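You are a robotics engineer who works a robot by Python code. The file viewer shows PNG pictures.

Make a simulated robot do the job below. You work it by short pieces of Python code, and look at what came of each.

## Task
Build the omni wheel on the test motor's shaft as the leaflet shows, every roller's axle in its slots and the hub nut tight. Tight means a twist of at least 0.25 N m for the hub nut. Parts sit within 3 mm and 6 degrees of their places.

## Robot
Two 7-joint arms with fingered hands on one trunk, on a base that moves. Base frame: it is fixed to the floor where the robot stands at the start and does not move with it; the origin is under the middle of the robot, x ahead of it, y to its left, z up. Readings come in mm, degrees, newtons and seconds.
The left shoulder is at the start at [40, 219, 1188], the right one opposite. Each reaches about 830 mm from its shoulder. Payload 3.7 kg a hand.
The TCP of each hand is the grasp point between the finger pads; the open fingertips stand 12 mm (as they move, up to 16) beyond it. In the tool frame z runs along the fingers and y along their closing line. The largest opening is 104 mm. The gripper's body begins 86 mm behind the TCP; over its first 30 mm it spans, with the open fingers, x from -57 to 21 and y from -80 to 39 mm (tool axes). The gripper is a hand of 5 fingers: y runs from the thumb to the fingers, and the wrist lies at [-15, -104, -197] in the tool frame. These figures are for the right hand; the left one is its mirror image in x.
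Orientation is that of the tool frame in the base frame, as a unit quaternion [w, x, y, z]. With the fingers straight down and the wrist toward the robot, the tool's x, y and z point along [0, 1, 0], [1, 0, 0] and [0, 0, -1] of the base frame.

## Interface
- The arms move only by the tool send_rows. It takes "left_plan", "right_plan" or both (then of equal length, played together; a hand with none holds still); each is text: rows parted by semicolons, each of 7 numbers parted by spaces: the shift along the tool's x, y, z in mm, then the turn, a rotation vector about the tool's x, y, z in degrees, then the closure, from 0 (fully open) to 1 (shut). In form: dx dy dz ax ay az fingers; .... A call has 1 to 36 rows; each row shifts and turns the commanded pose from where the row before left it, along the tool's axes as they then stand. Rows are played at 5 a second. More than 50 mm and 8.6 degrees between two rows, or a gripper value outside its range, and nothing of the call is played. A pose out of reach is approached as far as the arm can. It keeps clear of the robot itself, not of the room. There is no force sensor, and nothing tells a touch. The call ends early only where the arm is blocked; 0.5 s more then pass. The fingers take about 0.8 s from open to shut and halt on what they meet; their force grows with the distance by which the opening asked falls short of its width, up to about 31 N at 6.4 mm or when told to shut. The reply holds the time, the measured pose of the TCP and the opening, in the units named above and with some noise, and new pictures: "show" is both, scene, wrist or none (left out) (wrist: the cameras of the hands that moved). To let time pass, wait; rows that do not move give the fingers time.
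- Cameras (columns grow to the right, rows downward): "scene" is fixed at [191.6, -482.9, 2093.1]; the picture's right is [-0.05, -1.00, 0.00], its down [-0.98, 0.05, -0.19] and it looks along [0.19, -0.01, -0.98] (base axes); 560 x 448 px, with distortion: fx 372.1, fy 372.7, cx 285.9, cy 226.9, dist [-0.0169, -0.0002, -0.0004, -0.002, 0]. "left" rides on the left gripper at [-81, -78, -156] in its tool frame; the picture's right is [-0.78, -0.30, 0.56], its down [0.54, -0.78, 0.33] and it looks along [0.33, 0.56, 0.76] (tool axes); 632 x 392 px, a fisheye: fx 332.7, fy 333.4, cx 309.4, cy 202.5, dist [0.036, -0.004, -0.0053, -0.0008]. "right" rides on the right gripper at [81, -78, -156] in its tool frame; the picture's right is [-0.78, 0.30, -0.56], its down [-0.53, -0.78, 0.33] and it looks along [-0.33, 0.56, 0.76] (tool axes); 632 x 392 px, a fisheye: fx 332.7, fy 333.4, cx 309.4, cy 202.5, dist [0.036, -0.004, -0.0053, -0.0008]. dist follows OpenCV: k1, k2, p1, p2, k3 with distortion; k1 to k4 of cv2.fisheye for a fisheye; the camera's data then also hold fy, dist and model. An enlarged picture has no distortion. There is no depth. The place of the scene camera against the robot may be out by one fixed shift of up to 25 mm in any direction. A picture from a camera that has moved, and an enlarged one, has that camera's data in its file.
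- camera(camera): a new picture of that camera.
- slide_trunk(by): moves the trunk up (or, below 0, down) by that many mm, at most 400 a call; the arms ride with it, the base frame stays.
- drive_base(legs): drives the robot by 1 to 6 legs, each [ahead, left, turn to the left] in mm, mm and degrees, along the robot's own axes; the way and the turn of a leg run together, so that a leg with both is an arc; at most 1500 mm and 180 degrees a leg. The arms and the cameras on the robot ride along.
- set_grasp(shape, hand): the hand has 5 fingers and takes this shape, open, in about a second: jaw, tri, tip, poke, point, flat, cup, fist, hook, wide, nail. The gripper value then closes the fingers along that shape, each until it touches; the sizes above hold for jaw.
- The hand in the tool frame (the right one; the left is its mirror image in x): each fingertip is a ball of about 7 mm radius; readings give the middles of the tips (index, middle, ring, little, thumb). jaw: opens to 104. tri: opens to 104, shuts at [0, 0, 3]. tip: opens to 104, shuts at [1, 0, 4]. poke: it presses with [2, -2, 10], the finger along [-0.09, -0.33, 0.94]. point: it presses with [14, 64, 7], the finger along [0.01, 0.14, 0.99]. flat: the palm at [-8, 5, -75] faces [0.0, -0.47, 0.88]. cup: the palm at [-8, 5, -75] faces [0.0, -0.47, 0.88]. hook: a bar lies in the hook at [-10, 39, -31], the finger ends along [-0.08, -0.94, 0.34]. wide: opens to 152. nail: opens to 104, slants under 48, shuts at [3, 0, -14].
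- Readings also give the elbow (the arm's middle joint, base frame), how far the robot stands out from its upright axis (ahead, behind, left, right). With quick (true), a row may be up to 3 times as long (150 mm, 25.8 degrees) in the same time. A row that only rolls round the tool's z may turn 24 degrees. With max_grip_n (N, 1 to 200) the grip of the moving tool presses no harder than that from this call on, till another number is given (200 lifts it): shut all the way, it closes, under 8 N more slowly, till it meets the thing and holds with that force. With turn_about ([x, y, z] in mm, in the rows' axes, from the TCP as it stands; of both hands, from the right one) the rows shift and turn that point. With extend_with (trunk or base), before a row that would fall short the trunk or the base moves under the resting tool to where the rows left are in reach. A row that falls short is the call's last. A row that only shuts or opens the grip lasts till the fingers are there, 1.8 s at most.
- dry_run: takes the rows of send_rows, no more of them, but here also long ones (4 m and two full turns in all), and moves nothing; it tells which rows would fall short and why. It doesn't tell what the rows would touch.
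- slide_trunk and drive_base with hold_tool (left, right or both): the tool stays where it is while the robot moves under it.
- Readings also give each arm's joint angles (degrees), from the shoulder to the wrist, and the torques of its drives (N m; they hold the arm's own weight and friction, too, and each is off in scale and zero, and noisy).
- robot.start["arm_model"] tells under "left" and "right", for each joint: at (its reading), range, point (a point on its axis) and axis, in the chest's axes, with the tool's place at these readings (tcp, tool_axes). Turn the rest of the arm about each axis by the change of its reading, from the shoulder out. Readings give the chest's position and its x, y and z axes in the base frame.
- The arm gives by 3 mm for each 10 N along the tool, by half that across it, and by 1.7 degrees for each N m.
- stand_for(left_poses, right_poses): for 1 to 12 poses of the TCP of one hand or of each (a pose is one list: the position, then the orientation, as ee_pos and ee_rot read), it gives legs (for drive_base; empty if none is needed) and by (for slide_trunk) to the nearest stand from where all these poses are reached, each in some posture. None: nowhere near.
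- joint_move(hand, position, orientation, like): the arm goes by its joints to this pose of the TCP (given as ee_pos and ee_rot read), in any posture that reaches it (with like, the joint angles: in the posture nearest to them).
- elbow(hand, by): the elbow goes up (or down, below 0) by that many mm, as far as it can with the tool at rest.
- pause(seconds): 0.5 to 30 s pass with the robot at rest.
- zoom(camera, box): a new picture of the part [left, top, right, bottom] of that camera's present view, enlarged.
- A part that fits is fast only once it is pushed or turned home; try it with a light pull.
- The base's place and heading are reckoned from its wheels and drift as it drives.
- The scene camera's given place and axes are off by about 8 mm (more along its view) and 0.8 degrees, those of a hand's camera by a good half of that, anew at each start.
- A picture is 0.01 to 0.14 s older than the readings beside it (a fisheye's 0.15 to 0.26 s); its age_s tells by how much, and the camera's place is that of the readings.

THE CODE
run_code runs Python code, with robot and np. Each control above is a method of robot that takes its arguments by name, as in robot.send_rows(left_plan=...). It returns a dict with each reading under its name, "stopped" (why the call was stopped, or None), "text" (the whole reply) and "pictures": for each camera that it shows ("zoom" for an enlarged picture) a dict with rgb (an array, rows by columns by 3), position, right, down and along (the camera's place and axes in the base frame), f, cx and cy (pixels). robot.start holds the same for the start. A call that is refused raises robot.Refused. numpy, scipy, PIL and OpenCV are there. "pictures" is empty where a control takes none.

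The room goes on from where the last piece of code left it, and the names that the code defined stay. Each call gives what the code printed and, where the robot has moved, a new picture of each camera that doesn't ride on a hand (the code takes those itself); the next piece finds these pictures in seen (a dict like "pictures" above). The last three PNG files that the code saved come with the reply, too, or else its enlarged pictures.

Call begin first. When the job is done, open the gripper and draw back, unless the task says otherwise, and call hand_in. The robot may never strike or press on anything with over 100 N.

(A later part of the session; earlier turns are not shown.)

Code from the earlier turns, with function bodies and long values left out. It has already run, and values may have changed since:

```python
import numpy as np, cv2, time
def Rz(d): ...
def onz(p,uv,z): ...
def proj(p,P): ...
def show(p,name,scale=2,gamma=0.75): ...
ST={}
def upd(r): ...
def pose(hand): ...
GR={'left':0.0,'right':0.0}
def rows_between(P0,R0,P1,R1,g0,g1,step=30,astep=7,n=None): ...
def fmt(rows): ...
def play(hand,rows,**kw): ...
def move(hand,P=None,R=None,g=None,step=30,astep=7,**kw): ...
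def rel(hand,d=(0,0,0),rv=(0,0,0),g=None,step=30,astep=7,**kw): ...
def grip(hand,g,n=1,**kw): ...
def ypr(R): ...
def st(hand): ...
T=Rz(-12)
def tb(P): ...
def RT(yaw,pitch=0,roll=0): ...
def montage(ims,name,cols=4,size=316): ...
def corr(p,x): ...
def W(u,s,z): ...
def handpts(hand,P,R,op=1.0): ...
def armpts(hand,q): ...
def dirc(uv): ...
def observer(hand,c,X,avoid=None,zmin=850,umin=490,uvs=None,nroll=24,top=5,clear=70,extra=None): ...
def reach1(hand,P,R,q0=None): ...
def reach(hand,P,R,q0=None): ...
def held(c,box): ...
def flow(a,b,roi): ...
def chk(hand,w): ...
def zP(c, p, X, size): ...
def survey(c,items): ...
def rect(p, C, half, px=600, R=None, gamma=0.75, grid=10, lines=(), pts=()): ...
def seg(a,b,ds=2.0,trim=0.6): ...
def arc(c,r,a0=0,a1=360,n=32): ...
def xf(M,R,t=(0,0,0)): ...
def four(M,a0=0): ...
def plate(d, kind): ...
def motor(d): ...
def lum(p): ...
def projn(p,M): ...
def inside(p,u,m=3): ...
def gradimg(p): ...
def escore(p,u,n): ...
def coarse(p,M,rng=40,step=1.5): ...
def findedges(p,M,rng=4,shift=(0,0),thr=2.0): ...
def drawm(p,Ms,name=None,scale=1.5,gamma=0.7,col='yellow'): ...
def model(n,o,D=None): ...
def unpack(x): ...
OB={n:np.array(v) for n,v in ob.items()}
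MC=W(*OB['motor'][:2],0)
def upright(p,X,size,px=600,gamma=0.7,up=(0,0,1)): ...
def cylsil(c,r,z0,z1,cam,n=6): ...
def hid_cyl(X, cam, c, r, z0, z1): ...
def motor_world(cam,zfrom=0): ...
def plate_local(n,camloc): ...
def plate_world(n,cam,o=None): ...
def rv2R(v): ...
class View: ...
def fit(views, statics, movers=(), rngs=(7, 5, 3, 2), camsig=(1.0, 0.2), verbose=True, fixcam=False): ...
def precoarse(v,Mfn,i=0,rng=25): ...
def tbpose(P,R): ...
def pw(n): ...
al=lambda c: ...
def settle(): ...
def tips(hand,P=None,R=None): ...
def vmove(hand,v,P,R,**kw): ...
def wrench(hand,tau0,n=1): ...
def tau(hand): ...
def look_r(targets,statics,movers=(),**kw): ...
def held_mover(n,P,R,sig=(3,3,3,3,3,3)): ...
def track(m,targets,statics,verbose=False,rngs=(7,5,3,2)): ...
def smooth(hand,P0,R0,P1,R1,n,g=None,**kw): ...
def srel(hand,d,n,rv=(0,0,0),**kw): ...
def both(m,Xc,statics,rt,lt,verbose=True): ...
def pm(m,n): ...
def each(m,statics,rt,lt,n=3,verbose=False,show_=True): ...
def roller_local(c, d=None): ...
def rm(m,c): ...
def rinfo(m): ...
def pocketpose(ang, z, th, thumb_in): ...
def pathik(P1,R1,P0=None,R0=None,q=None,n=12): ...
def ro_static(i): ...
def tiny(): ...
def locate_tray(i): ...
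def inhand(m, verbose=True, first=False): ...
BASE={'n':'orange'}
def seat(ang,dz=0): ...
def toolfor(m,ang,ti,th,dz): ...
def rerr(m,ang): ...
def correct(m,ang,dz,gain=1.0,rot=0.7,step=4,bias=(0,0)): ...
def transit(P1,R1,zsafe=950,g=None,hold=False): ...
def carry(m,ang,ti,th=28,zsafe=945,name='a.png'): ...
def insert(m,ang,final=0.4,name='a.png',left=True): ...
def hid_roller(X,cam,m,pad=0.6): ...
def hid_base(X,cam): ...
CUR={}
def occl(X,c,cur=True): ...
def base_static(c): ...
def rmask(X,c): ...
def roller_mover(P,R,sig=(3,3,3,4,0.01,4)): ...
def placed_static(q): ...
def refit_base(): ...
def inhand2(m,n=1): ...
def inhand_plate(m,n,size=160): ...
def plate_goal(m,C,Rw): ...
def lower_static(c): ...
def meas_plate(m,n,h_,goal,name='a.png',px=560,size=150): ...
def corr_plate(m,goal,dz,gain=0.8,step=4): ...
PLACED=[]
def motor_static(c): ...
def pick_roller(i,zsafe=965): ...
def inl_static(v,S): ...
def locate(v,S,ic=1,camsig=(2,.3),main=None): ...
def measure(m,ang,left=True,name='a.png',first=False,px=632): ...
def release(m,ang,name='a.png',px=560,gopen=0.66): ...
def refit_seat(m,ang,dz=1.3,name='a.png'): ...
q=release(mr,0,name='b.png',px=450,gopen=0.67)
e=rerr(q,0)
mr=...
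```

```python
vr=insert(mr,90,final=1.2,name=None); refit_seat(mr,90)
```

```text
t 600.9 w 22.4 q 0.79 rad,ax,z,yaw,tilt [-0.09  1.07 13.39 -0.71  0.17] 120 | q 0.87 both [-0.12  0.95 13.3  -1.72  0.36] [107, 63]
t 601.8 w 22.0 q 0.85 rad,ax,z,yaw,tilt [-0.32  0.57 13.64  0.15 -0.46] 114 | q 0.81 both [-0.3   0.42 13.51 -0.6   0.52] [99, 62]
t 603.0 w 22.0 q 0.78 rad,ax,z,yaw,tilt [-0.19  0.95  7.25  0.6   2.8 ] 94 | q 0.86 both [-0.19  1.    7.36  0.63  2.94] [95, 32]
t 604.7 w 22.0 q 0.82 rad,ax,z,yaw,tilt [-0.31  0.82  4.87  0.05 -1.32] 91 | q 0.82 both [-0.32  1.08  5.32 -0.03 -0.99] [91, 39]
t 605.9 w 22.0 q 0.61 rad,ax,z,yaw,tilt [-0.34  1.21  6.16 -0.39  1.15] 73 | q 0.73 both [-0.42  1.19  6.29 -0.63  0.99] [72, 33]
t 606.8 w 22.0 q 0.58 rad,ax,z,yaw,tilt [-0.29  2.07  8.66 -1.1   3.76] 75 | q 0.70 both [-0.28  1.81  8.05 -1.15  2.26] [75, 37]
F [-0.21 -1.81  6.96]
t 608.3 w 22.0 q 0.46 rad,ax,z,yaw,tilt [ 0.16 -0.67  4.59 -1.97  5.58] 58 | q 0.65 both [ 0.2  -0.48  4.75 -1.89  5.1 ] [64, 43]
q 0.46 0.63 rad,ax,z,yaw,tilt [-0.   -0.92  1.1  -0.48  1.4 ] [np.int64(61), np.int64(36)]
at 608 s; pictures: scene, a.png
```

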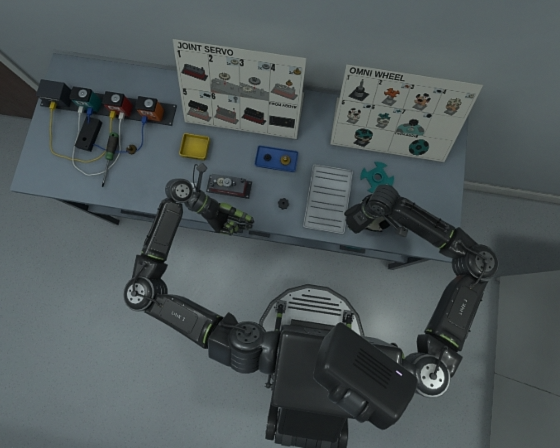

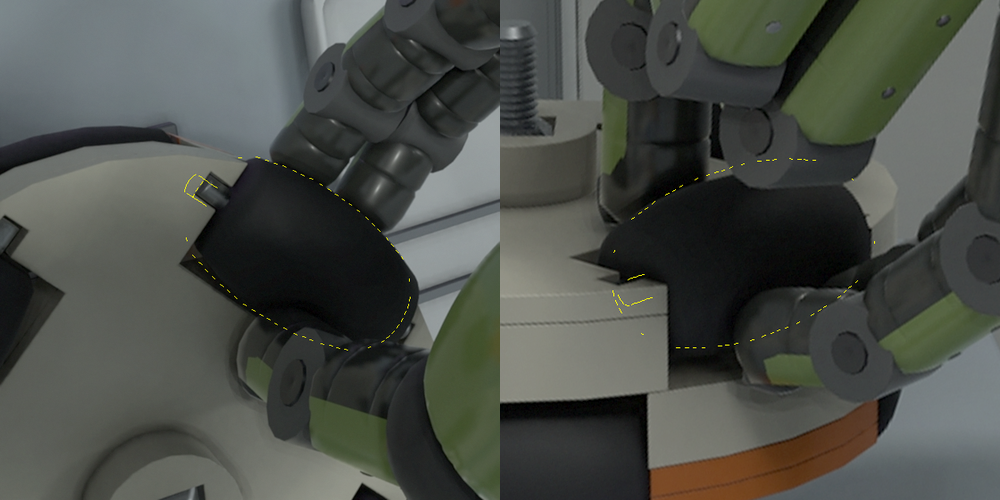

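```python
t1=tau('right'); rel('right',[0,0,2.5],step=1.5); settle(); print(wrench('right',t1)); refit_seat(mr,90,dz=0.5)
```

```text
[-0.43  1.45 -3.6 ]
q 0.48 0.60 rad,ax,z,yaw,tilt [ 0.04 -0.97  0.52  0.1   0.74] [np.int64(52), np.int64(30)]
at 609 s; pictures: scene, a.png
```

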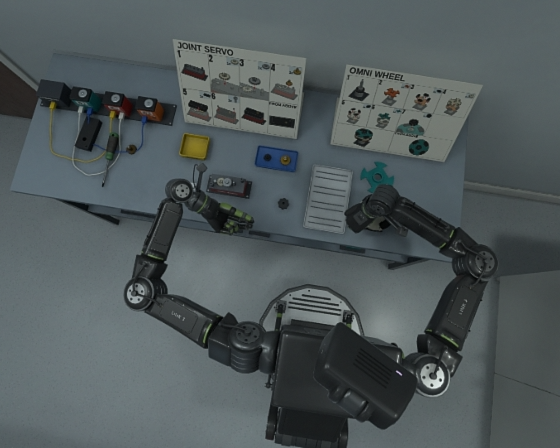

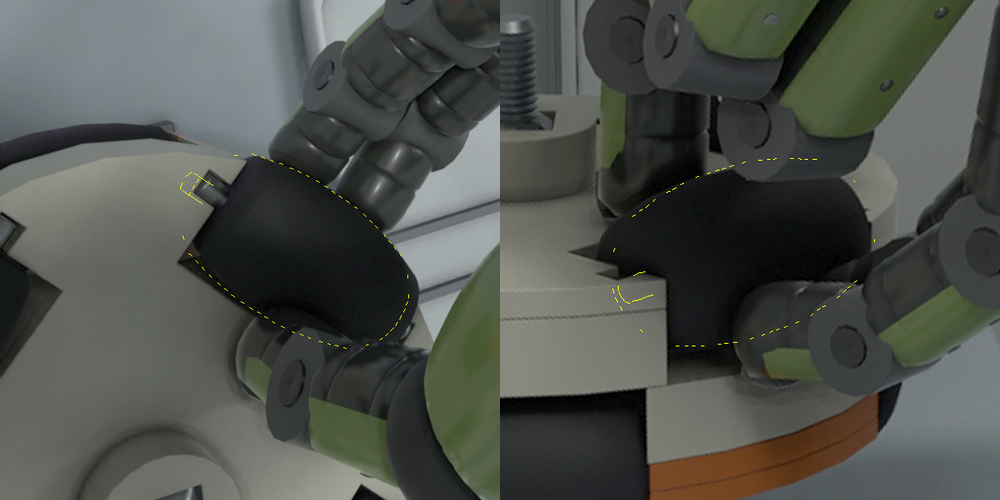

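```python
q=release(mr,90,name='b.png',px=400,gopen=0.67); PLACED.append(q)
transit(W(690,-745,1010),RT(-5,10,0),zsafe=980,g=0.55); st('right')
def refit_all(name='a.png'):
    n=BASE['n']; o=W(*OB[n][:3]); vr=View('right',[(o,150),(W(*OB['teal'][:3]),150),(MC+[0,0,810],170)]); vl=View('left',[(o,150),(MC+[0,0,820],150),(W(*OB['teal'][:3]),150)])
    S=[pw('teal'),motor_static]; print(locate(vl,S,2),locate(vr,S,1))
    best=None
    for dy in (0,-2,2,-4,4):
        m=held_mover(n,o,T@Rz(OB[n][3]+dy)); m['mask']=lambda X,c:~(occl(X,c)|hid_cyl(X,c,MC,4.5,860,922)); xs=[vr.x.copy(),vl.x.copy()]
        fit([vr,vl],[],[m],verbose=False,fixcam=True)
        if best is None or sum(m['inl'])>sum(best['inl']): best=m
    m=best; fit([vr,vl],S,[m],camsig=(2,.3),rngs=(4,3,2)); print(tbpose(m['P'],m['R'])); OB[n]=tbpose(m['P'],m['R'])[:4]
    return vr,vl
vr,vl=refit_all()
for j,a in enumerate((270,180,0,90)):
    q=roller_mover(*seat(a)); q['mask']=lambda X,c:~hid_base(X,c); fit([vr,vl],[],[q],verbose=False,fixcam=True,rngs=(5,3,2)); print(a,rerr(q,a),q['inl']); PLACED[j]=q
o=W(*OB['cream'][:3]); montage([rect(vr.pic(0),o,70,630),show(upright(vl.pic(0),o-[0,0,12],140,630),None,1)],'a.png',2,630)
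```

```text
released: q 0.47 0.67 rad,ax,z,yaw,tilt [ 0.23 -1.91  0.23 -1.18 -0.39] [np.int64(58), np.int64(59)]
right P [ 520.2 -872.9 1010.9] ypr [-5.29 10.07  0.02] w 46.4 q [98, 43, -83, 90, 78, -82, 42] t 621.8
0.8513189448441247 0.968421052631579
 view right dx [-0.49 -0.48  0.76 -0.06 -0.   -0.  ]  [-1: 368/380] [0: 476/479]
 view left dx [-3.31  1.79 -1.94  0.27 -0.04 -0.27]  [-1: 340/418] [0: 256/276]
[ 623.02 -661.07  896.74   42.01    0.03    0.04]
270 [ 0.06 -0.32 -0.    0.47 -0.25] [np.int64(134), np.int64(57)]
180 [ 0.22  0.27  0.15 -0.16 -0.49] [np.int64(122), np.int64(30)]
0 [-0.51 -0.48 -0.01  0.47  0.35] [np.int64(139), np.int64(98)]
90 [ 0.33 -0.54  0.12 -0.33  0.2 ] [np.int64(142), np.int64(86)]
at 622 s; pictures: scene, b.png, a.png
```

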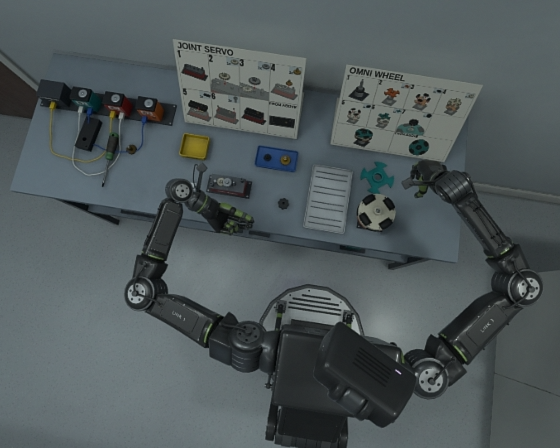

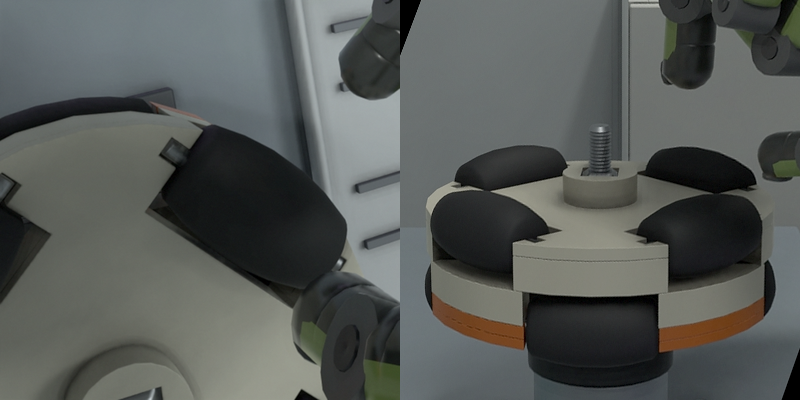

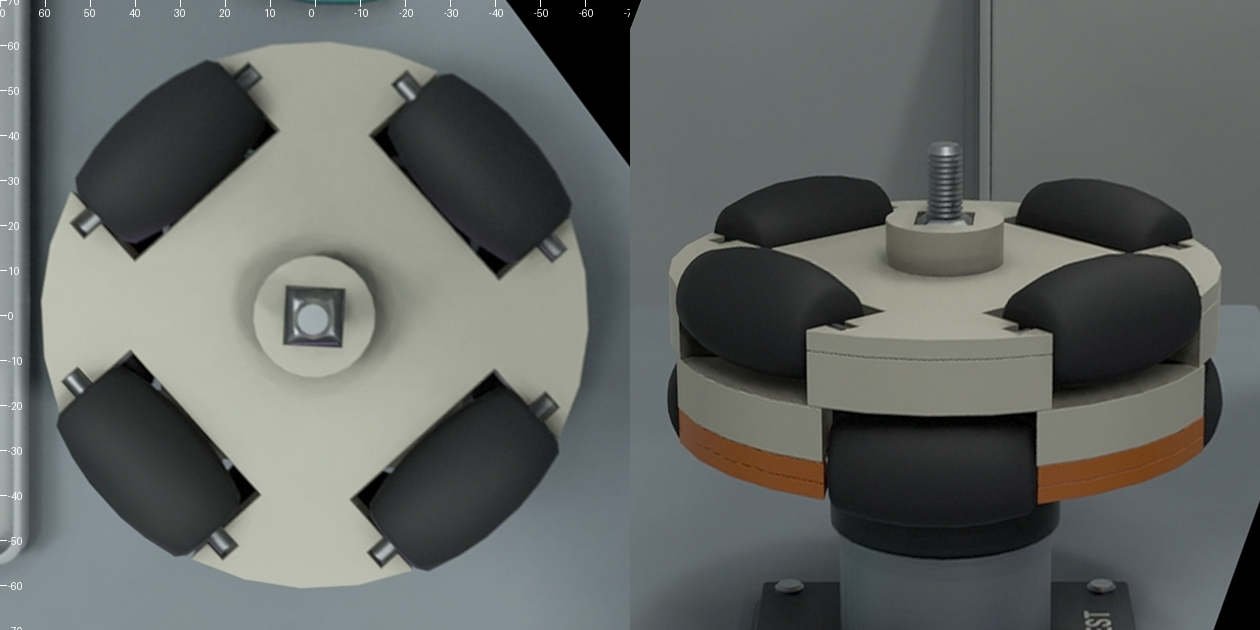

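```python
z=zP('right',vr.full,MC+[0,0,906],35); zc=corr(z,vr.x)
zl=corr(zP('left',vl.full,MC+[0,0,908],45),vl.x)
sq=lambda a,h_,z_: [W(623,-660.9,z_)+T@Rz(a)@np.array(c) for c in [(h_,h_,0),(h_,-h_,0),(-h_,-h_,0),(-h_,h_,0),(h_,h_,0)]]
montage([rect(zc,W(623,-660.9,905),14,630,grid=2,gamma=0.6),show(upright(zl,MC+[0,0,910],36,630),None,1,0.6)],'a.png',2,630)
```

```text
at 622 s; pictures: a.png
```

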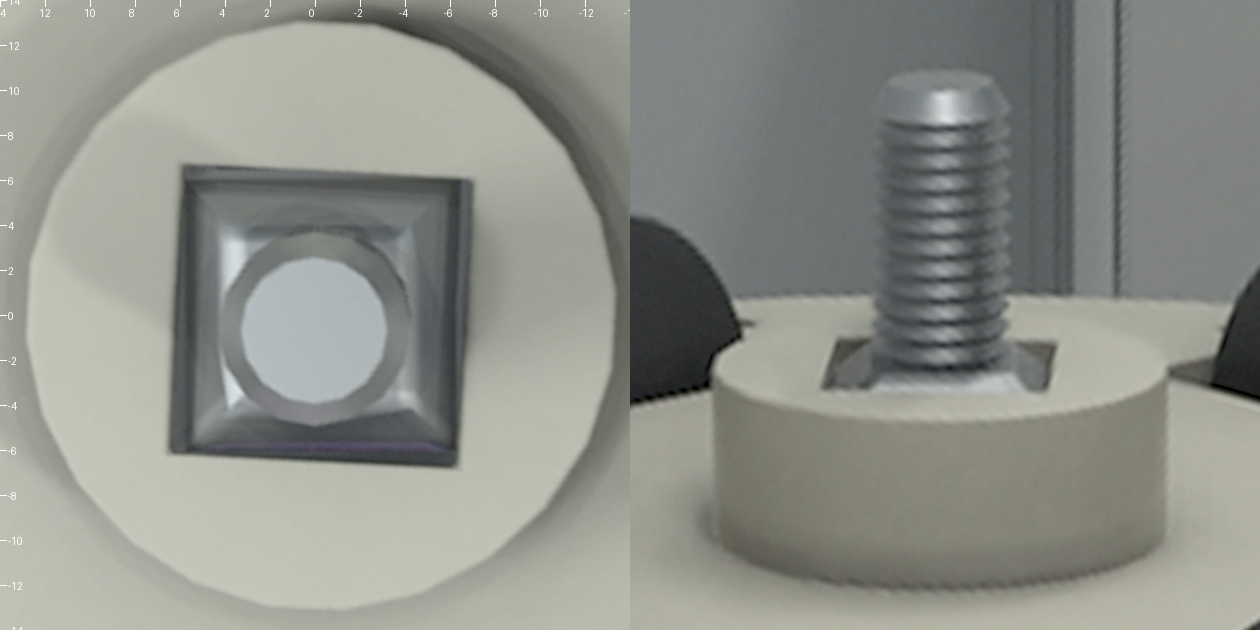

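```python
o=W(*OB['cream'][:3]); Rg=RT(OB['cream'][3]-45-12)
transit(o+[0,0,40]-Rg@[0,1,0],Rg,zsafe=980,g=0.62)
def loc_r(S=None):
    o=W(*OB[BASE['n']][:3]); v=View('right',[(o,160),(MC+[0,0,810],170)]); q=locate(v,S or [base_static,motor_static],0,camsig=(1.5,.12)); return v,q
v,q=loc_r(); Pt,Rt=v.tool(); print(q,tb(Pt)-tb(o))
vmove('right',v,o+[0,0,16]-Rg@[0,1,0],Rg,step=6); settle(); t0=tau('right')
v,q=loc_r(); Pt,Rt=v.tool(); print(q,tb(Pt)-tb(o))
vmove('right',v,o+[0,0,12.6]-Rg@[0,1,0],Rg,step=2); settle(); print(wrench('right',t0))
grip('right',0.74,n=4,max_grip_n=5); grip('right',1.0,n=4); settle(); print(ST['right_width'],ST['right_fingertips'])
rel('right',rv=[0,0,4.0],astep=1); settle()
def stack_yaw(name=None):
    o=W(*OB['cream'][:3]); vl=View('left',[(o,150),(MC+[0,0,820],150),(W(*OB['teal'][:3]),150)])
    S=([pw('teal')] if OB['teal'][2]<850 else [])+[motor_static]; q=locate(vl,S,2 if OB['teal'][2]<850 else 1); best=None
    for dy in np.arange(-4,4.1,1.0):
        m=held_mover('cream',o,T@Rz(45.2+dy),sig=(.4,.4,.3,.4,.4,2)); fit([vl],[],[m],verbose=False,fixcam=True,rngs=(4,3,2))
        if best is None or sum(m['inl'])>sum(best['inl']): best=m
    p=tbpose(best['P'],best['R']); print('q',round(q,2),'cream',p,best['inl'])
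    if name: drawm(upright(vl.pic(0),o,140,600),[pm(best,'cream')],name,1)
    return p
p=stack_yaw('a.png')
```

```text
0.8381374722838137 [ 0.72  0.31 38.8 ]
0.8216704288939052 [-0.46  0.21 16.92]
[ 0.29 -0.24 -0.49]
24.8 [[8.5, 19.2, 3.7], [-9.2, 17.9, 2.6], [-24.7, -4.9, -64.3], [-36.2, -6.1, -68.5], [-0.1, -17.2, 2.6]]
q 0.92 cream [ 622.78 -660.83  896.51   42.13    0.1    -0.18] [np.int64(280)]
at 633 s; pictures: scene, a.png
```

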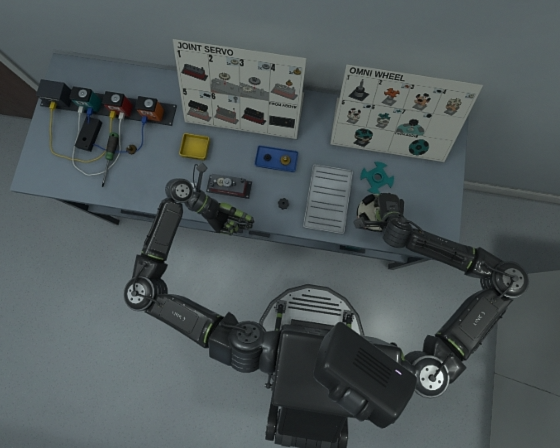

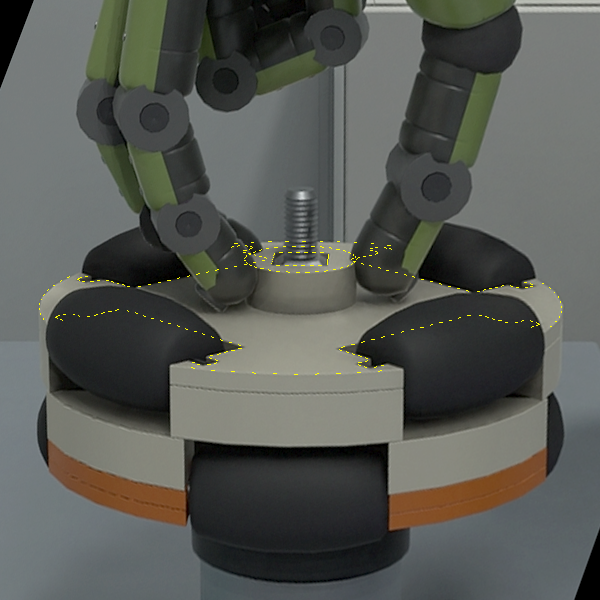

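```python
for i in range(5):
    rel('right',rv=[0,0,3.0],astep=1); settle(); print(ypr(pose('right')[1]),ST['right_width'],ST['right_fingertips'][0],ST['right_fingertips'][1],ST['right_fingertips'][4])
    p=stack_yaw()
    if p[3]>44.6: break
p=stack_yaw('a.png')
```

```text
[-7.87 -0.08  0.09] 24.0 [8.8, 19.1, 3.2] [-9.1, 16.7, 3.5] [0.6, -17.3, 2.0]
q 0.93 cream [ 622.94 -660.74  896.49   45.6     0.11   -0.15] [np.int64(280)]
q 0.93 cream [ 622.92 -660.73  896.48   45.59    0.09   -0.14] [np.int64(279)]
at 634 s; pictures: scene, a.png
```

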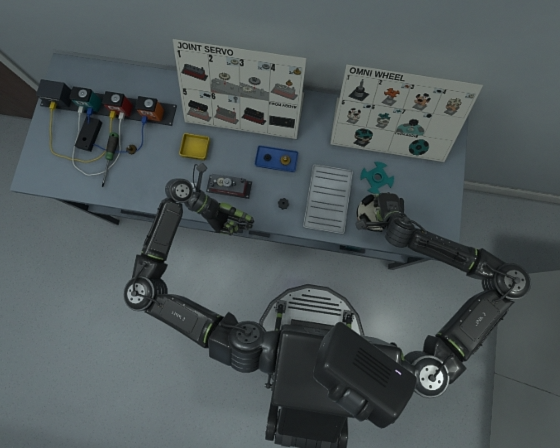

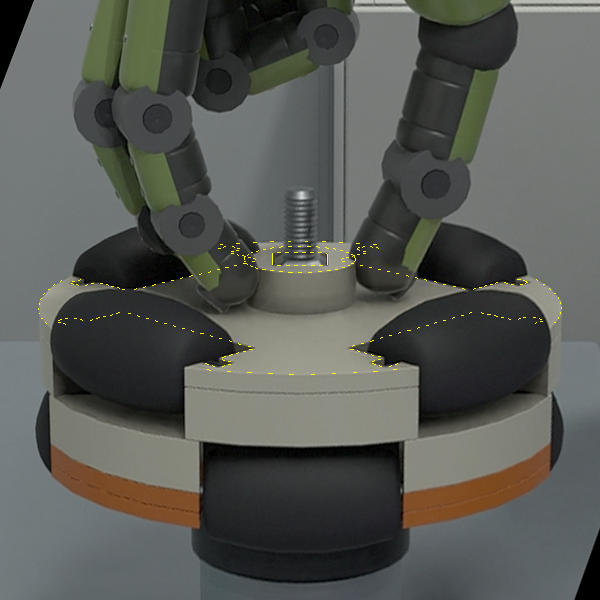

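```python
rel('right',rv=[0,0,-3.0],astep=1.5)
play('right',[[0]*6+[g] for g in (0.78,0.74,0.70,0.66,0.62)]); settle(); srel('right',[0,0,70],7); settle()
p=stack_yaw(); OB['cream']=np.r_[623.0,-660.8,896.7,p[3]]
for j,a in enumerate((270,180,0,90)): PLACED[j]=roller_mover(*seat(a))
Ct=W(*OB['teal'][:3]); Rg=RT(OB['teal'][3]-45-12)
move('right',Ct+[0,0,175],Rg)
upd(robot.set_grasp(shape='nail',hand='right')); GR['right']=0; grip('right',0.6,n=3,max_grip_n=6); settle()
transit(Ct+[0,0,45],Rg,zsafe=900); st('right'); print(ST['right_fingertips'])
vl=View('left',[(Ct+[0,0,55],110),(Ct+[-60,0,80],260)])
montage([show(upright(vl.pic(0),Ct+[0,0,55],110,632),None,1),show(upright(vl.pic(1),Ct+[-60,0,80],260,632),None,1)],'a.png',2,632)
```

```text
q 0.93 cream [ 622.5  -660.92  896.53   45.72    0.09   -0.16] [np.int64(315)]
right P [ 616.6 -813.5  848.5] ypr [-18.55  -0.07   0.09] w 41.5 q [85, 25, -95, 75, 52, -64, 69] t 649.5
[[0.8, 28.1, -12.7], [-8.9, -3.0, -46.5], [-25.0, -7.7, -56.2], [-36.5, -7.6, -61.0], [1.8, -27.6, -14.9]]
at 650 s; pictures: scene, a.png
```

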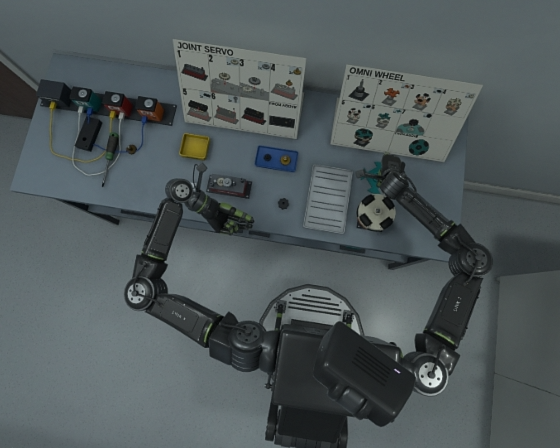

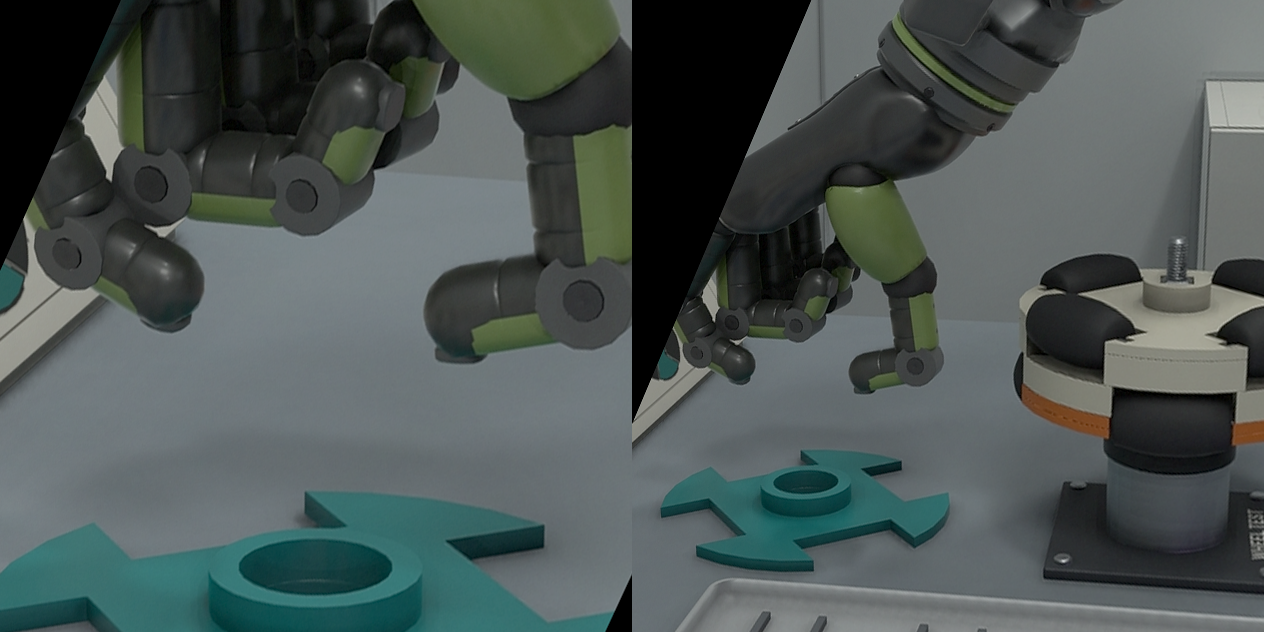

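```python
srel('right',[0,0,50],4); upd(robot.set_grasp(shape='tri',hand='right')); GR['right']=0; grip('right',0.52,n=3); settle()
transit(Ct+[0,0,30]-Rg@[0,0.6,0],Rg,zsafe=890)
def loc_t():
    v=View('right',[(Ct,160)]); q=locate(v,[pw('teal')],0,camsig=(1.5,.1)); return v,q
v,q=loc_t(); Pt,Rt=v.tool(); print(q,tb(Pt)-tb(Ct),ypr(Rt),ST['right_fingertips'])
Rg2=RT(OB['teal'][3]-45-12,-1.0); G=Ct+[0,0,15]-Rg@[0,0.6,0]
vmove('right',v,G,Rg2,step=5); settle(); t0=tau('right')
v,q=loc_t(); Pt,Rt=v.tool(); print(q,tb(Pt)-tb(Ct),ypr(Rt))
vmove('right',v,G-[0,0,2],Rg2); settle()
for i in range(4):
    v,q=loc_t(); Pt,Rt=v.tool(); F=wrench('right',t0); print(q,tb(Pt)-tb(Ct),F)
    if F[2]>2.5: break
    rel('right',[0,0,-1]); settle()
vl=View('left',[(Ct+[0,0,15],100)]); show(upright(vl.pic(0),Ct+[0,0,12],90,900),'a.png',1,0.6)
```

```text
0.8318965517241379 [ 2.8   1.66 27.5 ] [-18.47  -0.17  -0.16] [[8.5, 31.6, 3.5], [-9.8, 31.9, 2.9], [-24.1, -7.4, -55.0], [-35.9, -8.0, -61.1], [-0.7, -33.0, 3.3]]
0.8189655172413793 [-1.05  0.   15.08] [-18.49  -0.92  -0.  ]
0.8146551724137931 [-0.76 -0.6  13.57] [ 0.37 -0.43 -0.43]
0.771551724137931 [ 0.12  0.48 12.95] [ 0.05 -0.11  1.47]
0.7801724137931034 [-0.02  0.46 12.89] [-0.8  -0.15  3.  ]
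at 661 s; pictures: scene, a.png
```

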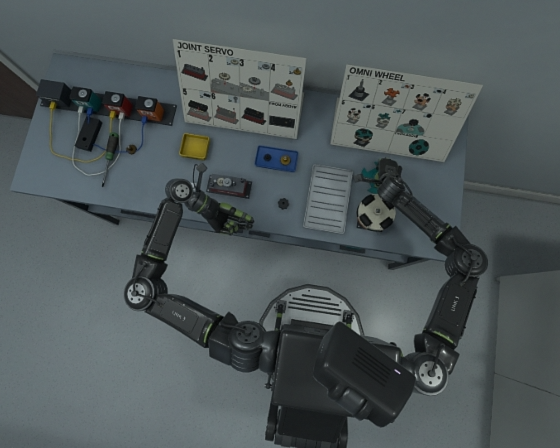

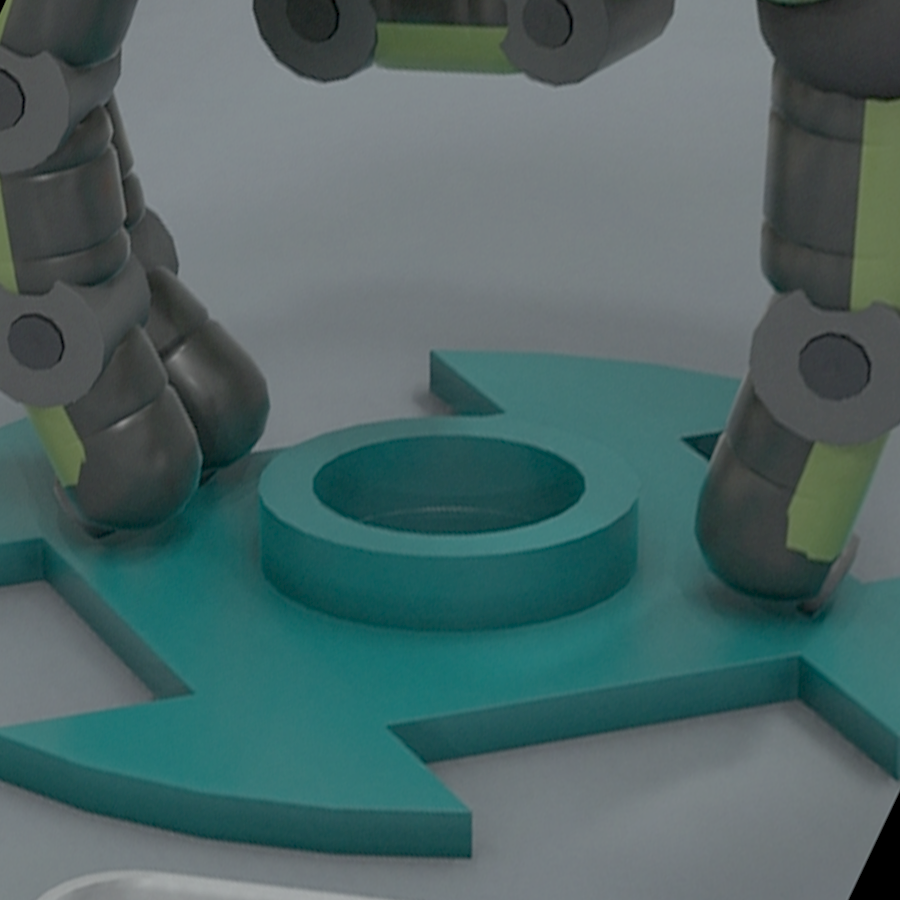

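```python
rel('right',[0,0,-0.7])
grip('right',0.63,n=4,max_grip_n=5); grip('right',1.0,n=5); settle(); print(ST['right_width'],ST['right_fingertips'],wrench('right',t0))
mt=held_mover('teal',Ct,T@Rz(OB['teal'][3])); mt['rel']=(Rt.T@(Ct-Pt),Rt.T@mt['R'])
v=inhand_plate(mt,'teal')
rel('right',[0,0,6],step=1.5); settle()
for i in range(6):
    v=inhand_plate(mt,'teal'); upd(robot.pause(seconds=2))
v=inhand_plate(mt,'teal')
vl=View('left',[(Ct+[0,0,15],100)]); show(upright(vl.pic(0),Ct+[0,0,12],90,800),'a.png',1,0.6)
```

```text
31.8 [[9.1, 21.8, 3.2], [-9.4, 22.8, 3.9], [-25.2, -5.3, -64.4], [-36.9, -6.7, -69.8], [0.1, -24.5, 2.9]] [-1.65  0.58  4.74]
t 665.3 w 31.8 in hand [-0.67  0.05 12.91] pose [ 772.88 -667.22  804.13   38.62    0.11   -0.04] [np.int64(177)]
t 667.1 w 25.2 in hand [-0.98  0.58 17.84] pose [ 773.23 -668.48  805.38   38.57   -0.14   -1.69] [np.int64(137)]
t 669.1 w 25.3 in hand [-0.78  0.18 18.52] pose [ 772.88 -668.28  804.73   38.5     0.01   -0.04] [np.int64(168)]
t 671.1 w 25.3 in hand [-0.84  0.17 18.53] pose [ 772.87 -668.34  804.72   38.46    0.06   -0.1 ] [np.int64(171)]
t 673.1 w 25.3 in hand [-0.8   0.17 18.52] pose [ 772.87 -668.31  804.74   38.49   -0.01   -0.08] [np.int64(169)]
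t 675.1 w 25.3 in hand [-0.79  0.18 18.52] pose [ 772.88 -668.3   804.73   38.5    -0.01   -0.06] [np.int64(169)]
t 677.1 w 25.3 in hand [-0.8   0.17 18.52] pose [ 772.88 -668.31  804.73   38.49   -0.01   -0.06] [np.int64(170)]
t 679.1 w 25.3 in hand [-0.81  0.18 18.52] pose [ 772.88 -668.31  804.73   38.48    0.04   -0.1 ] [np.int64(165)]
at 679 s; pictures: scene, a.png
```

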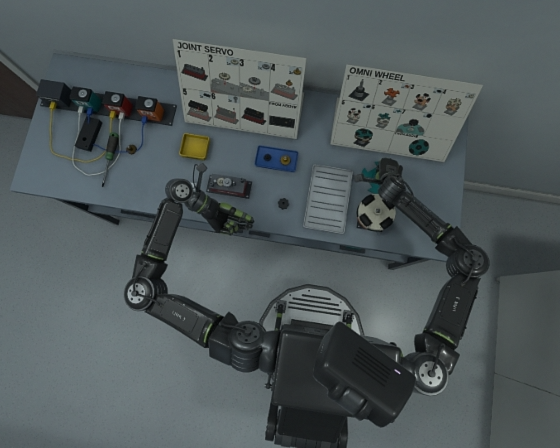

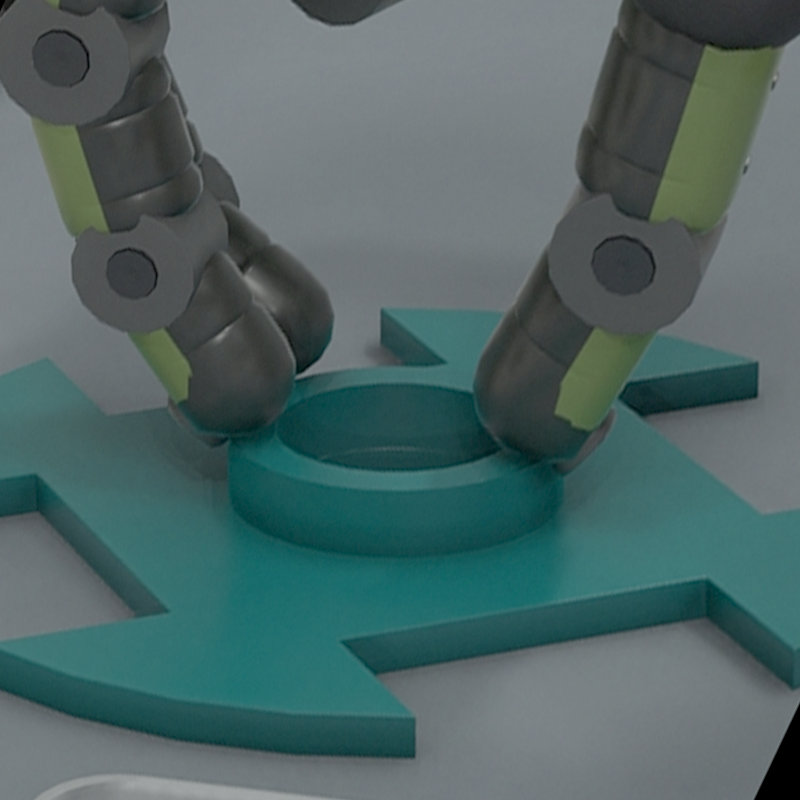

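```python
srel('right',[0,0,3],1); grip('right',0.5,n=3); srel('right',[0,0,40],4); settle()
mt=held_mover('teal',Ct,T@Rz(OB['teal'][3]))
transit(W(600,-950,975),RT(-12),zsafe=975); st('right')
vr=View('right',[(W(*OB['cream'][:3]),160),(Ct,150),(W(540,-960,800),150)])
print(locate(vr,[base_static,motor_static],0,camsig=(1.5,.12))); fit([vr],[],[mt],fixcam=True,verbose=False,rngs=(10,7,5,3,2)); print(tbpose(mt['P'],mt['R']),mt['inl'])
vA=vr
for yaw in (-57,123):
    print(yaw,pathik(W(532,-962,805),RT(yaw)))
montage([rect(vr.pic(2),W(540,-960,799.4),60,600),show(vr.pic(2),None,1)],'a.png',2,600)
```

```text
right P [  390.2 -1054.1   975.2] ypr [-11.77  -0.07   0.09] w 51.2 q [95, 84, -86, 111, 75, -66, 32] t 690.3
0.9259259259259259
[ 775.77 -666.57  803.18   38.97    0.05   -0.  ] [np.int64(229)]
-57 (array([  76.47,   81.13, -101.08,  123.17,   35.9 ,  -75.31,  102.41]), np.float64(0.007243647007723716))
123 (array([  77.94,   62.52,  -95.21,   69.08,  119.39,  -96.79, -129.97]), np.float64(0.17950830420311506))
Traceback (most recent call last):
  File "code108", line 9, in <module>
    montage([rect(vr.pic(2),W(540,-960,799.4),60,600),show(vr.pic(2),None,1)],'a.png',2,600)
                  ~~~~~~^^^
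IndexError: list index out of range
at 690 s; pictures: scene, 1599_zoom.png, 1600_zoom.png
```

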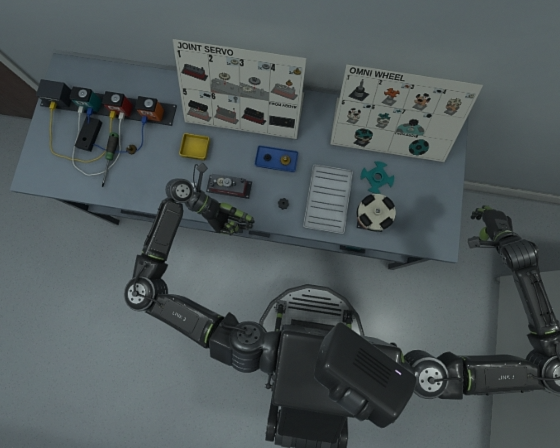

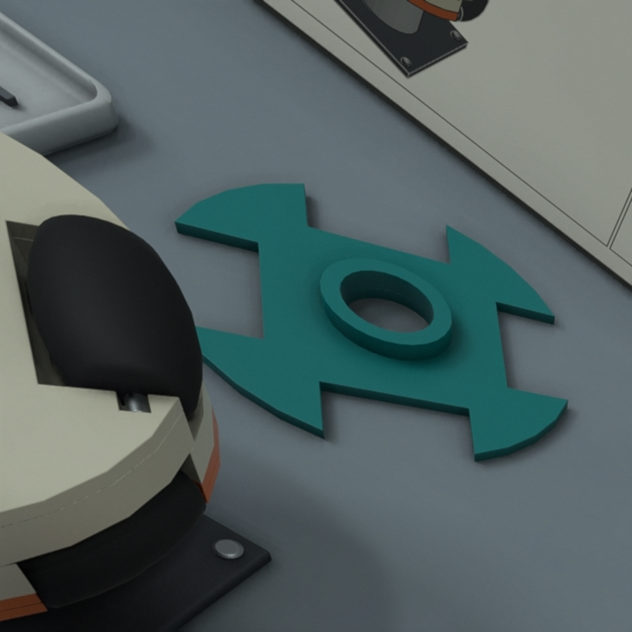

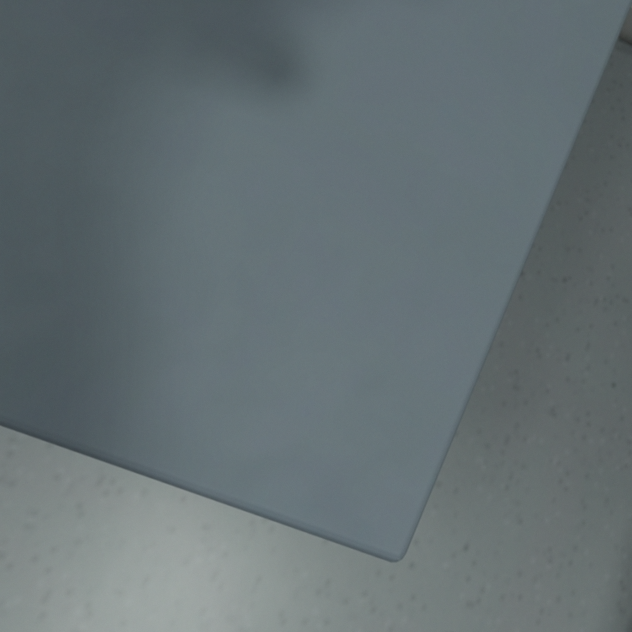

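```python
print(vr.x-vr.x0)
rect(vr.pic(1),W(530,-965,799.4),30,700,grid=5).save('a.png')
vl=View('left',[(Ct,150),(MC+[0,0,820],150),(W(*OB['cream'][:3]),150)]); print(locate(vl,[base_static,motor_static],2))
m=held_mover('teal',Ct,T@Rz(OB['teal'][3])); fit([vl],[],[m],fixcam=True,verbose=False,rngs=(10,7,5,3,2)); print(tbpose(m['P'],m['R']),m['inl'])
```

```text
[ 0.22 -0.21  0.91 -0.13 -0.02  0.03]
0.7962184873949579
[ 775.54 -668.87  802.38   38.97    0.15    0.09] [np.int64(219)]
at 690 s; pictures: a.png
```

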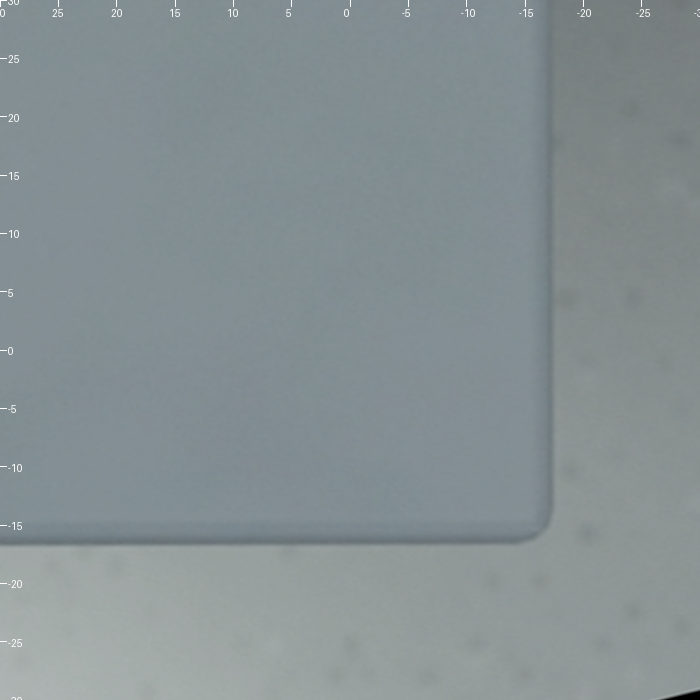

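```python
OB['teal']=np.array([775.6,-667.3,803.4,38.97]); Ct=W(*OB['teal'][:3]); Rg=RT(38.97-45-12)
transit(Ct+[0,0,30]-Rg@[0,0.6,0],Rg,zsafe=975,g=0.52)
v,q=loc_t(); Pt,Rt=v.tool(); print(q,tb(Pt)-tb(Ct),ypr(Rt))
G=Ct+[0,0,15]-Rg@[0,0.6,0]
vmove('right',v,G,Rg,step=5); settle(); t0=tau('right')
v,q=loc_t(); vmove('right',v,G-[0,0,1.8],Rg); settle()
v,q=loc_t(); Pt,Rt=v.tool(); print(q,tb(Pt)-tb(Ct),wrench('right',t0),'reading',tb(pose('right')[0]))
grip('right',0.63,n=4,max_grip_n=3); grip('right',1.0,n=4); settle(); print(ST['right_width'],wrench('right',t0))
mt=held_mover('teal',Ct,T@Rz(OB['teal'][3])); mt['rel']=(Rt.T@(Ct-Pt),Rt.T@mt['R']); v=inhand_plate(mt,'teal')
def drag(d,rot=0,n=None):
    dz=np.clip(13.1-mt['rel'][0][2],-1.5,1.0)
    srel('right',T@[d[0],d[1],dz],n or max(3,int(np.linalg.norm(d)/8)),rv=[0,0,rot]); settle(); return inhand_plate(mt,'teal')
for d,ro in [((0,-30),3),((-10,-70),3),((-30,-70),0),((-70,-40),0),((-70,-30),0)]:
    v=drag(d,ro)
    if ST['right_width']<27 or abs(mt['rel'][0][2]-13)>2.5: print('check'); break
drawm(v.pic(0),[pm(mt,'teal')],'a.png',0.9)
```

```text
0.8448275862068966 [ 1.76  1.54 29.28] [-18.32   0.23   0.05]
0.7974137931034483 [-0.76 -0.58 13.64] [-0.07  0.09 -0.3 ] reading [ 773.2  -669.06  817.9 ]
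31.8 [-0.27 -0.07  1.53]
t 701.7 w 31.8 in hand [ 0.03  0.44 13.84] pose [ 774.35 -668.75  804.47   38.81    0.18    0.03] [np.int64(181)]
t 703.3 w 30.9 in hand [ 3.62 -1.68  9.28] pose [ 771.42 -693.92  809.38   39.26    1.15    3.34] [np.int64(53)]
check
at 703 s; pictures: scene, a.png
```

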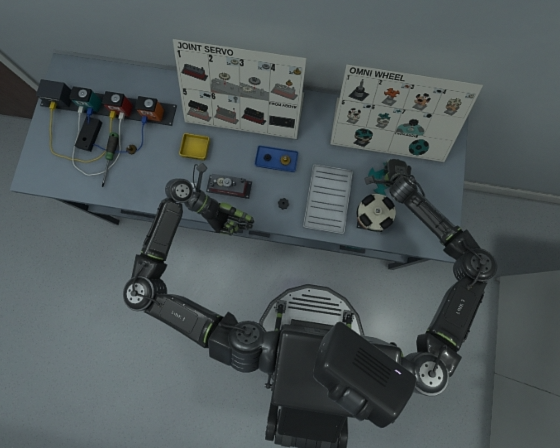

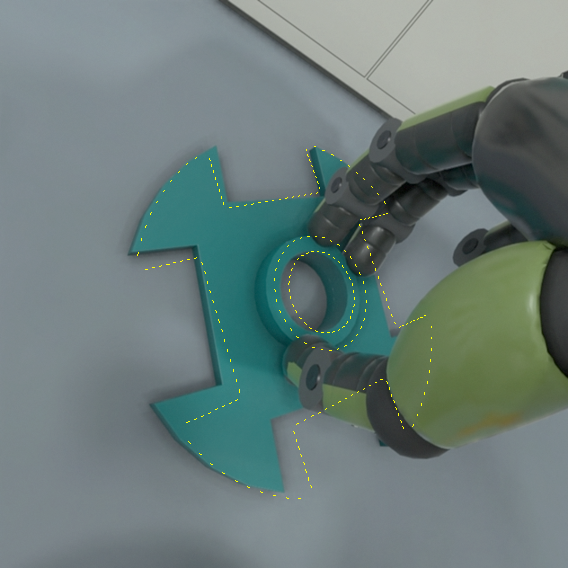

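```python
grip('right',0.5,n=4); srel('right',[0,0,25],3); settle()
def find_plate(v,n,C,yaw,rng=12,yaws=(0,),z=None,i=0):
    best=None; p=v.pic(i)
    for dy in yaws:
        m=held_mover(n,C,T@Rz(yaw+dy),sig=(4,4,2,1,1,4)); M=xf(m['fn'](m['R'].T@(v.pos()-m['P'])),m['R'],m['P'])
        sh,sc=coarse(p,M,rng*p['f']/np.linalg.norm(C-v.pos()),2); m['P']=onz(p,proj(p,C)+sh,C[2])
        fit([v],[],[m],fixcam=True,verbose=False,rngs=(7,5,3,2))
        if best is None or best['inl'][0]<m['inl'][0]: best=m
    return best
def see_teal(C,yaw,yaws=(0,-4,4),rng=10,pr=True):
    v=View('right',[(C,160)]); m=find_plate(v,'teal',C,yaw,rng,yaws); Pt,Rt=v.tool(); m['rel']=(Rt.T@(m['P']-Pt),Rt.T@m['R']); m['tool']=(Pt,Rt)
    if pr: print('t',ST['time_s'],'w',ST['right_width'],'teal',tbpose(m['P'],m['R']),'in tool',m['rel'][0],m['inl'])
    return v,m
v,mt=see_teal(W(775,-693,804),40)
Rg=RT(35); Pt,Rt=mt['tool']; smooth('right',Pt,Rt,mt['P']+[0,0,32],Rg,12); settle()
v,mt=see_teal(mt['P'],tbpose(mt['P'],mt['R'])[3],(0,))
vmove('right',v,mt['P']+[0,0,13.6]-Rg@[0,0.6,0],Rg,step=5); settle()
v,mt=see_teal(mt['P'],tbpose(mt['P'],mt['R'])[3],(0,)); drawm(v.pic(0),[pm(mt,'teal')],'a.png',0.9)
```

```text
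t 706.9 w 51.5 teal [ 772.18 -693.49  803.36   35.06   -0.44    0.22] in tool [ 5.07  0.16 38.47] [np.int64(139)]
t 710.0 w 51.5 teal [ 774.18 -695.22  803.75   33.01    0.01   -0.08] in tool [-1.17 -0.82 31.3 ] [np.int64(213)]
t 711.7 w 51.5 teal [ 773.32 -694.33  804.54   33.04   -0.17    0.01] in tool [-0.15  0.36 13.76] [np.int64(197)]
at 712 s; pictures: scene, a.png
```

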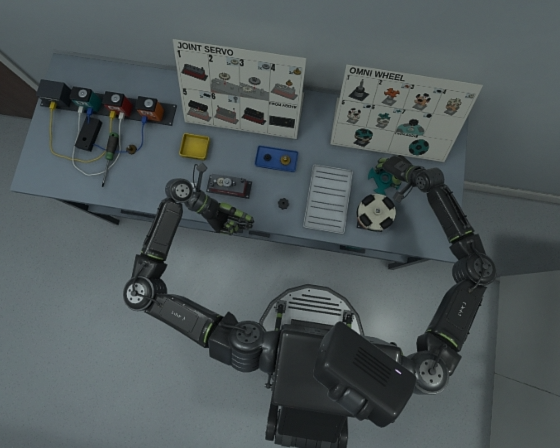

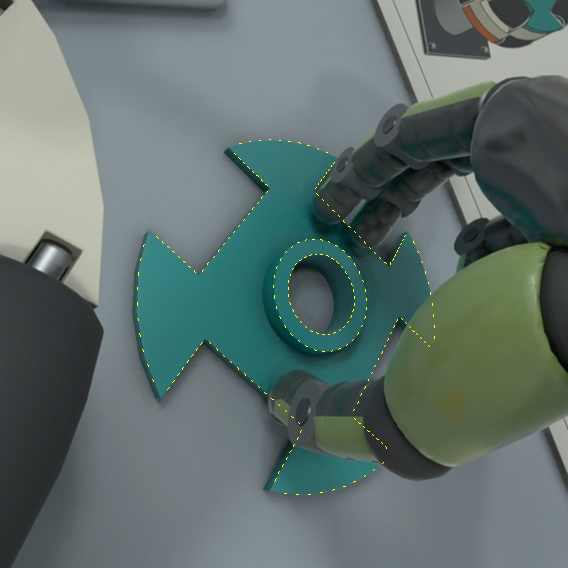

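```python
grip('right',0.60,n=3); settle()
goalT=np.array([530.9,-964.9])
def push(L,goal=goalT):
    global mt
    p=tbpose(mt['P'],mt['R']); d=goal-p[:2]; D=np.linalg.norm(d); d/=D; L=min(L,D)
    dz=np.clip(14.0-mt['rel'][0][2],-1.5,1.5); lat=np.array([-d[1],d[0]])
    srel('right',T@np.r_[d*L,dz],max(3,int(L/6))); settle()
    Pt,Rt=pose('right'); v,mt=see_teal(np.r_[(Pt+Rt@[0,-2,0])[:2],mt['P'][2]],p[3],(0,-5,5),rng=6); return v
for L in (25,50,60,70,70):
    v=push(L)
    if abs(mt['rel'][0][0])>3 or mt['inl'][0]<120: print('check'); break
drawm(v.pic(0),[pm(mt,'teal')],'a.png',0.9)
```

```text
t 715.1 w 42.2 teal [ 759.39 -710.28  804.04   36.3     0.01   -0.09] in tool [-0.64  4.05 13.65] [np.int64(190)]
t 717.5 w 42.2 teal [ 726.92 -747.58  805.23   38.62    0.06   -0.09] in tool [-1.16  4.28 14.01] [np.int64(189)]
t 721.1 w 42.1 teal [ 685.44 -792.76  804.57   41.28    0.03   -0.16] in tool [-1.32  3.94 14.14] [np.int64(188)]
t 724.0 w 41.2 teal [ 639.31 -844.53  805.06   43.67    0.55    0.27] in tool [-0.36  3.08 12.17] [np.int64(144)]
t 727.1 w 42.3 teal [ 593.3  -895.66  804.08   46.67   -0.06   -0.03] in tool [-1.91  5.3  15.32] [np.int64(191)]
at 727 s; pictures: scene, a.png
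```

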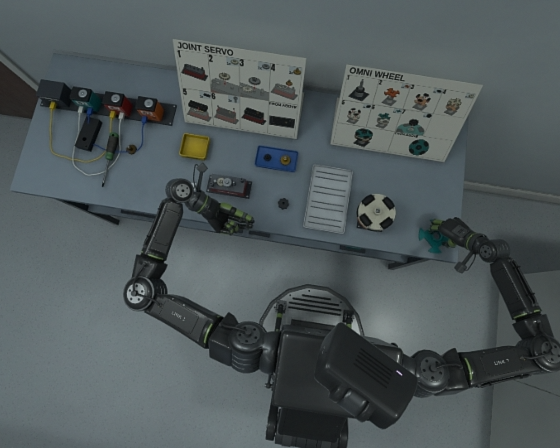

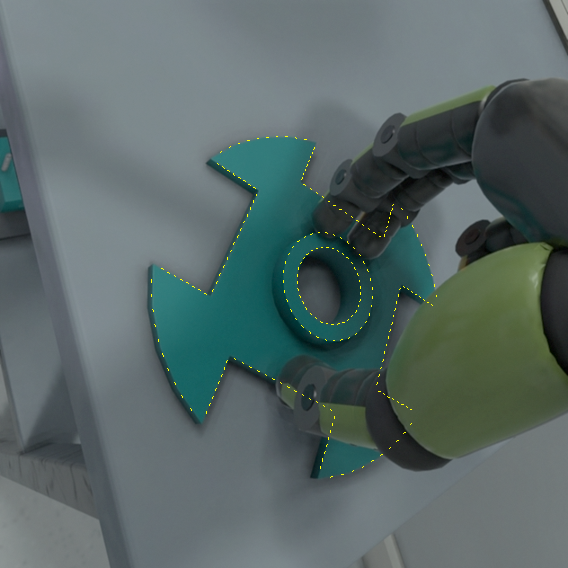

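```python
rel('right',[0,0,-1.0],rv=[0,0,-2]); settle(); mt['rel'][0][2]-=1.0
for L in (35,33):
    v=push(L)
    if abs(mt['rel'][0][0])>3.5 or mt['inl'][0]<120: print('check'); break
def cornerview(name='a.png',px=800):
    P,R=pose('right'); v=View('right',[(mt['P'],160),(W(530,-965,800),220)])
    m=find_plate(v,'teal',mt['P'],tbpose(mt['P'],mt['R'])[3],6); p=tbpose(m['P'],m['R']); print(p)
    zt=m['P'][2]-4.1; C=np.r_[m['P'][:2],zt]
    rect(v.pic(1),C,100,px,grid=10,lines=[[W(513.4,-880,zt),W(513.4,-982.4,zt),W(640,-982.4,zt)]]).save(name)
    return v
v=cornerview()
```

```text
t 730.0 w 42.0 teal [ 570.34 -922.51  804.34   46.13   -0.     -0.11] in tool [-1.35  4.11 13.64] [np.int64(186)]
t 731.8 w 42.2 teal [ 548.98 -945.63  803.92   46.77    0.05   -0.07] in tool [-1.35  4.88 14.63] [np.int64(186)]
[ 548.97 -945.61  803.88   46.77    0.03   -0.08]
at 732 s; pictures: scene, a.png
```

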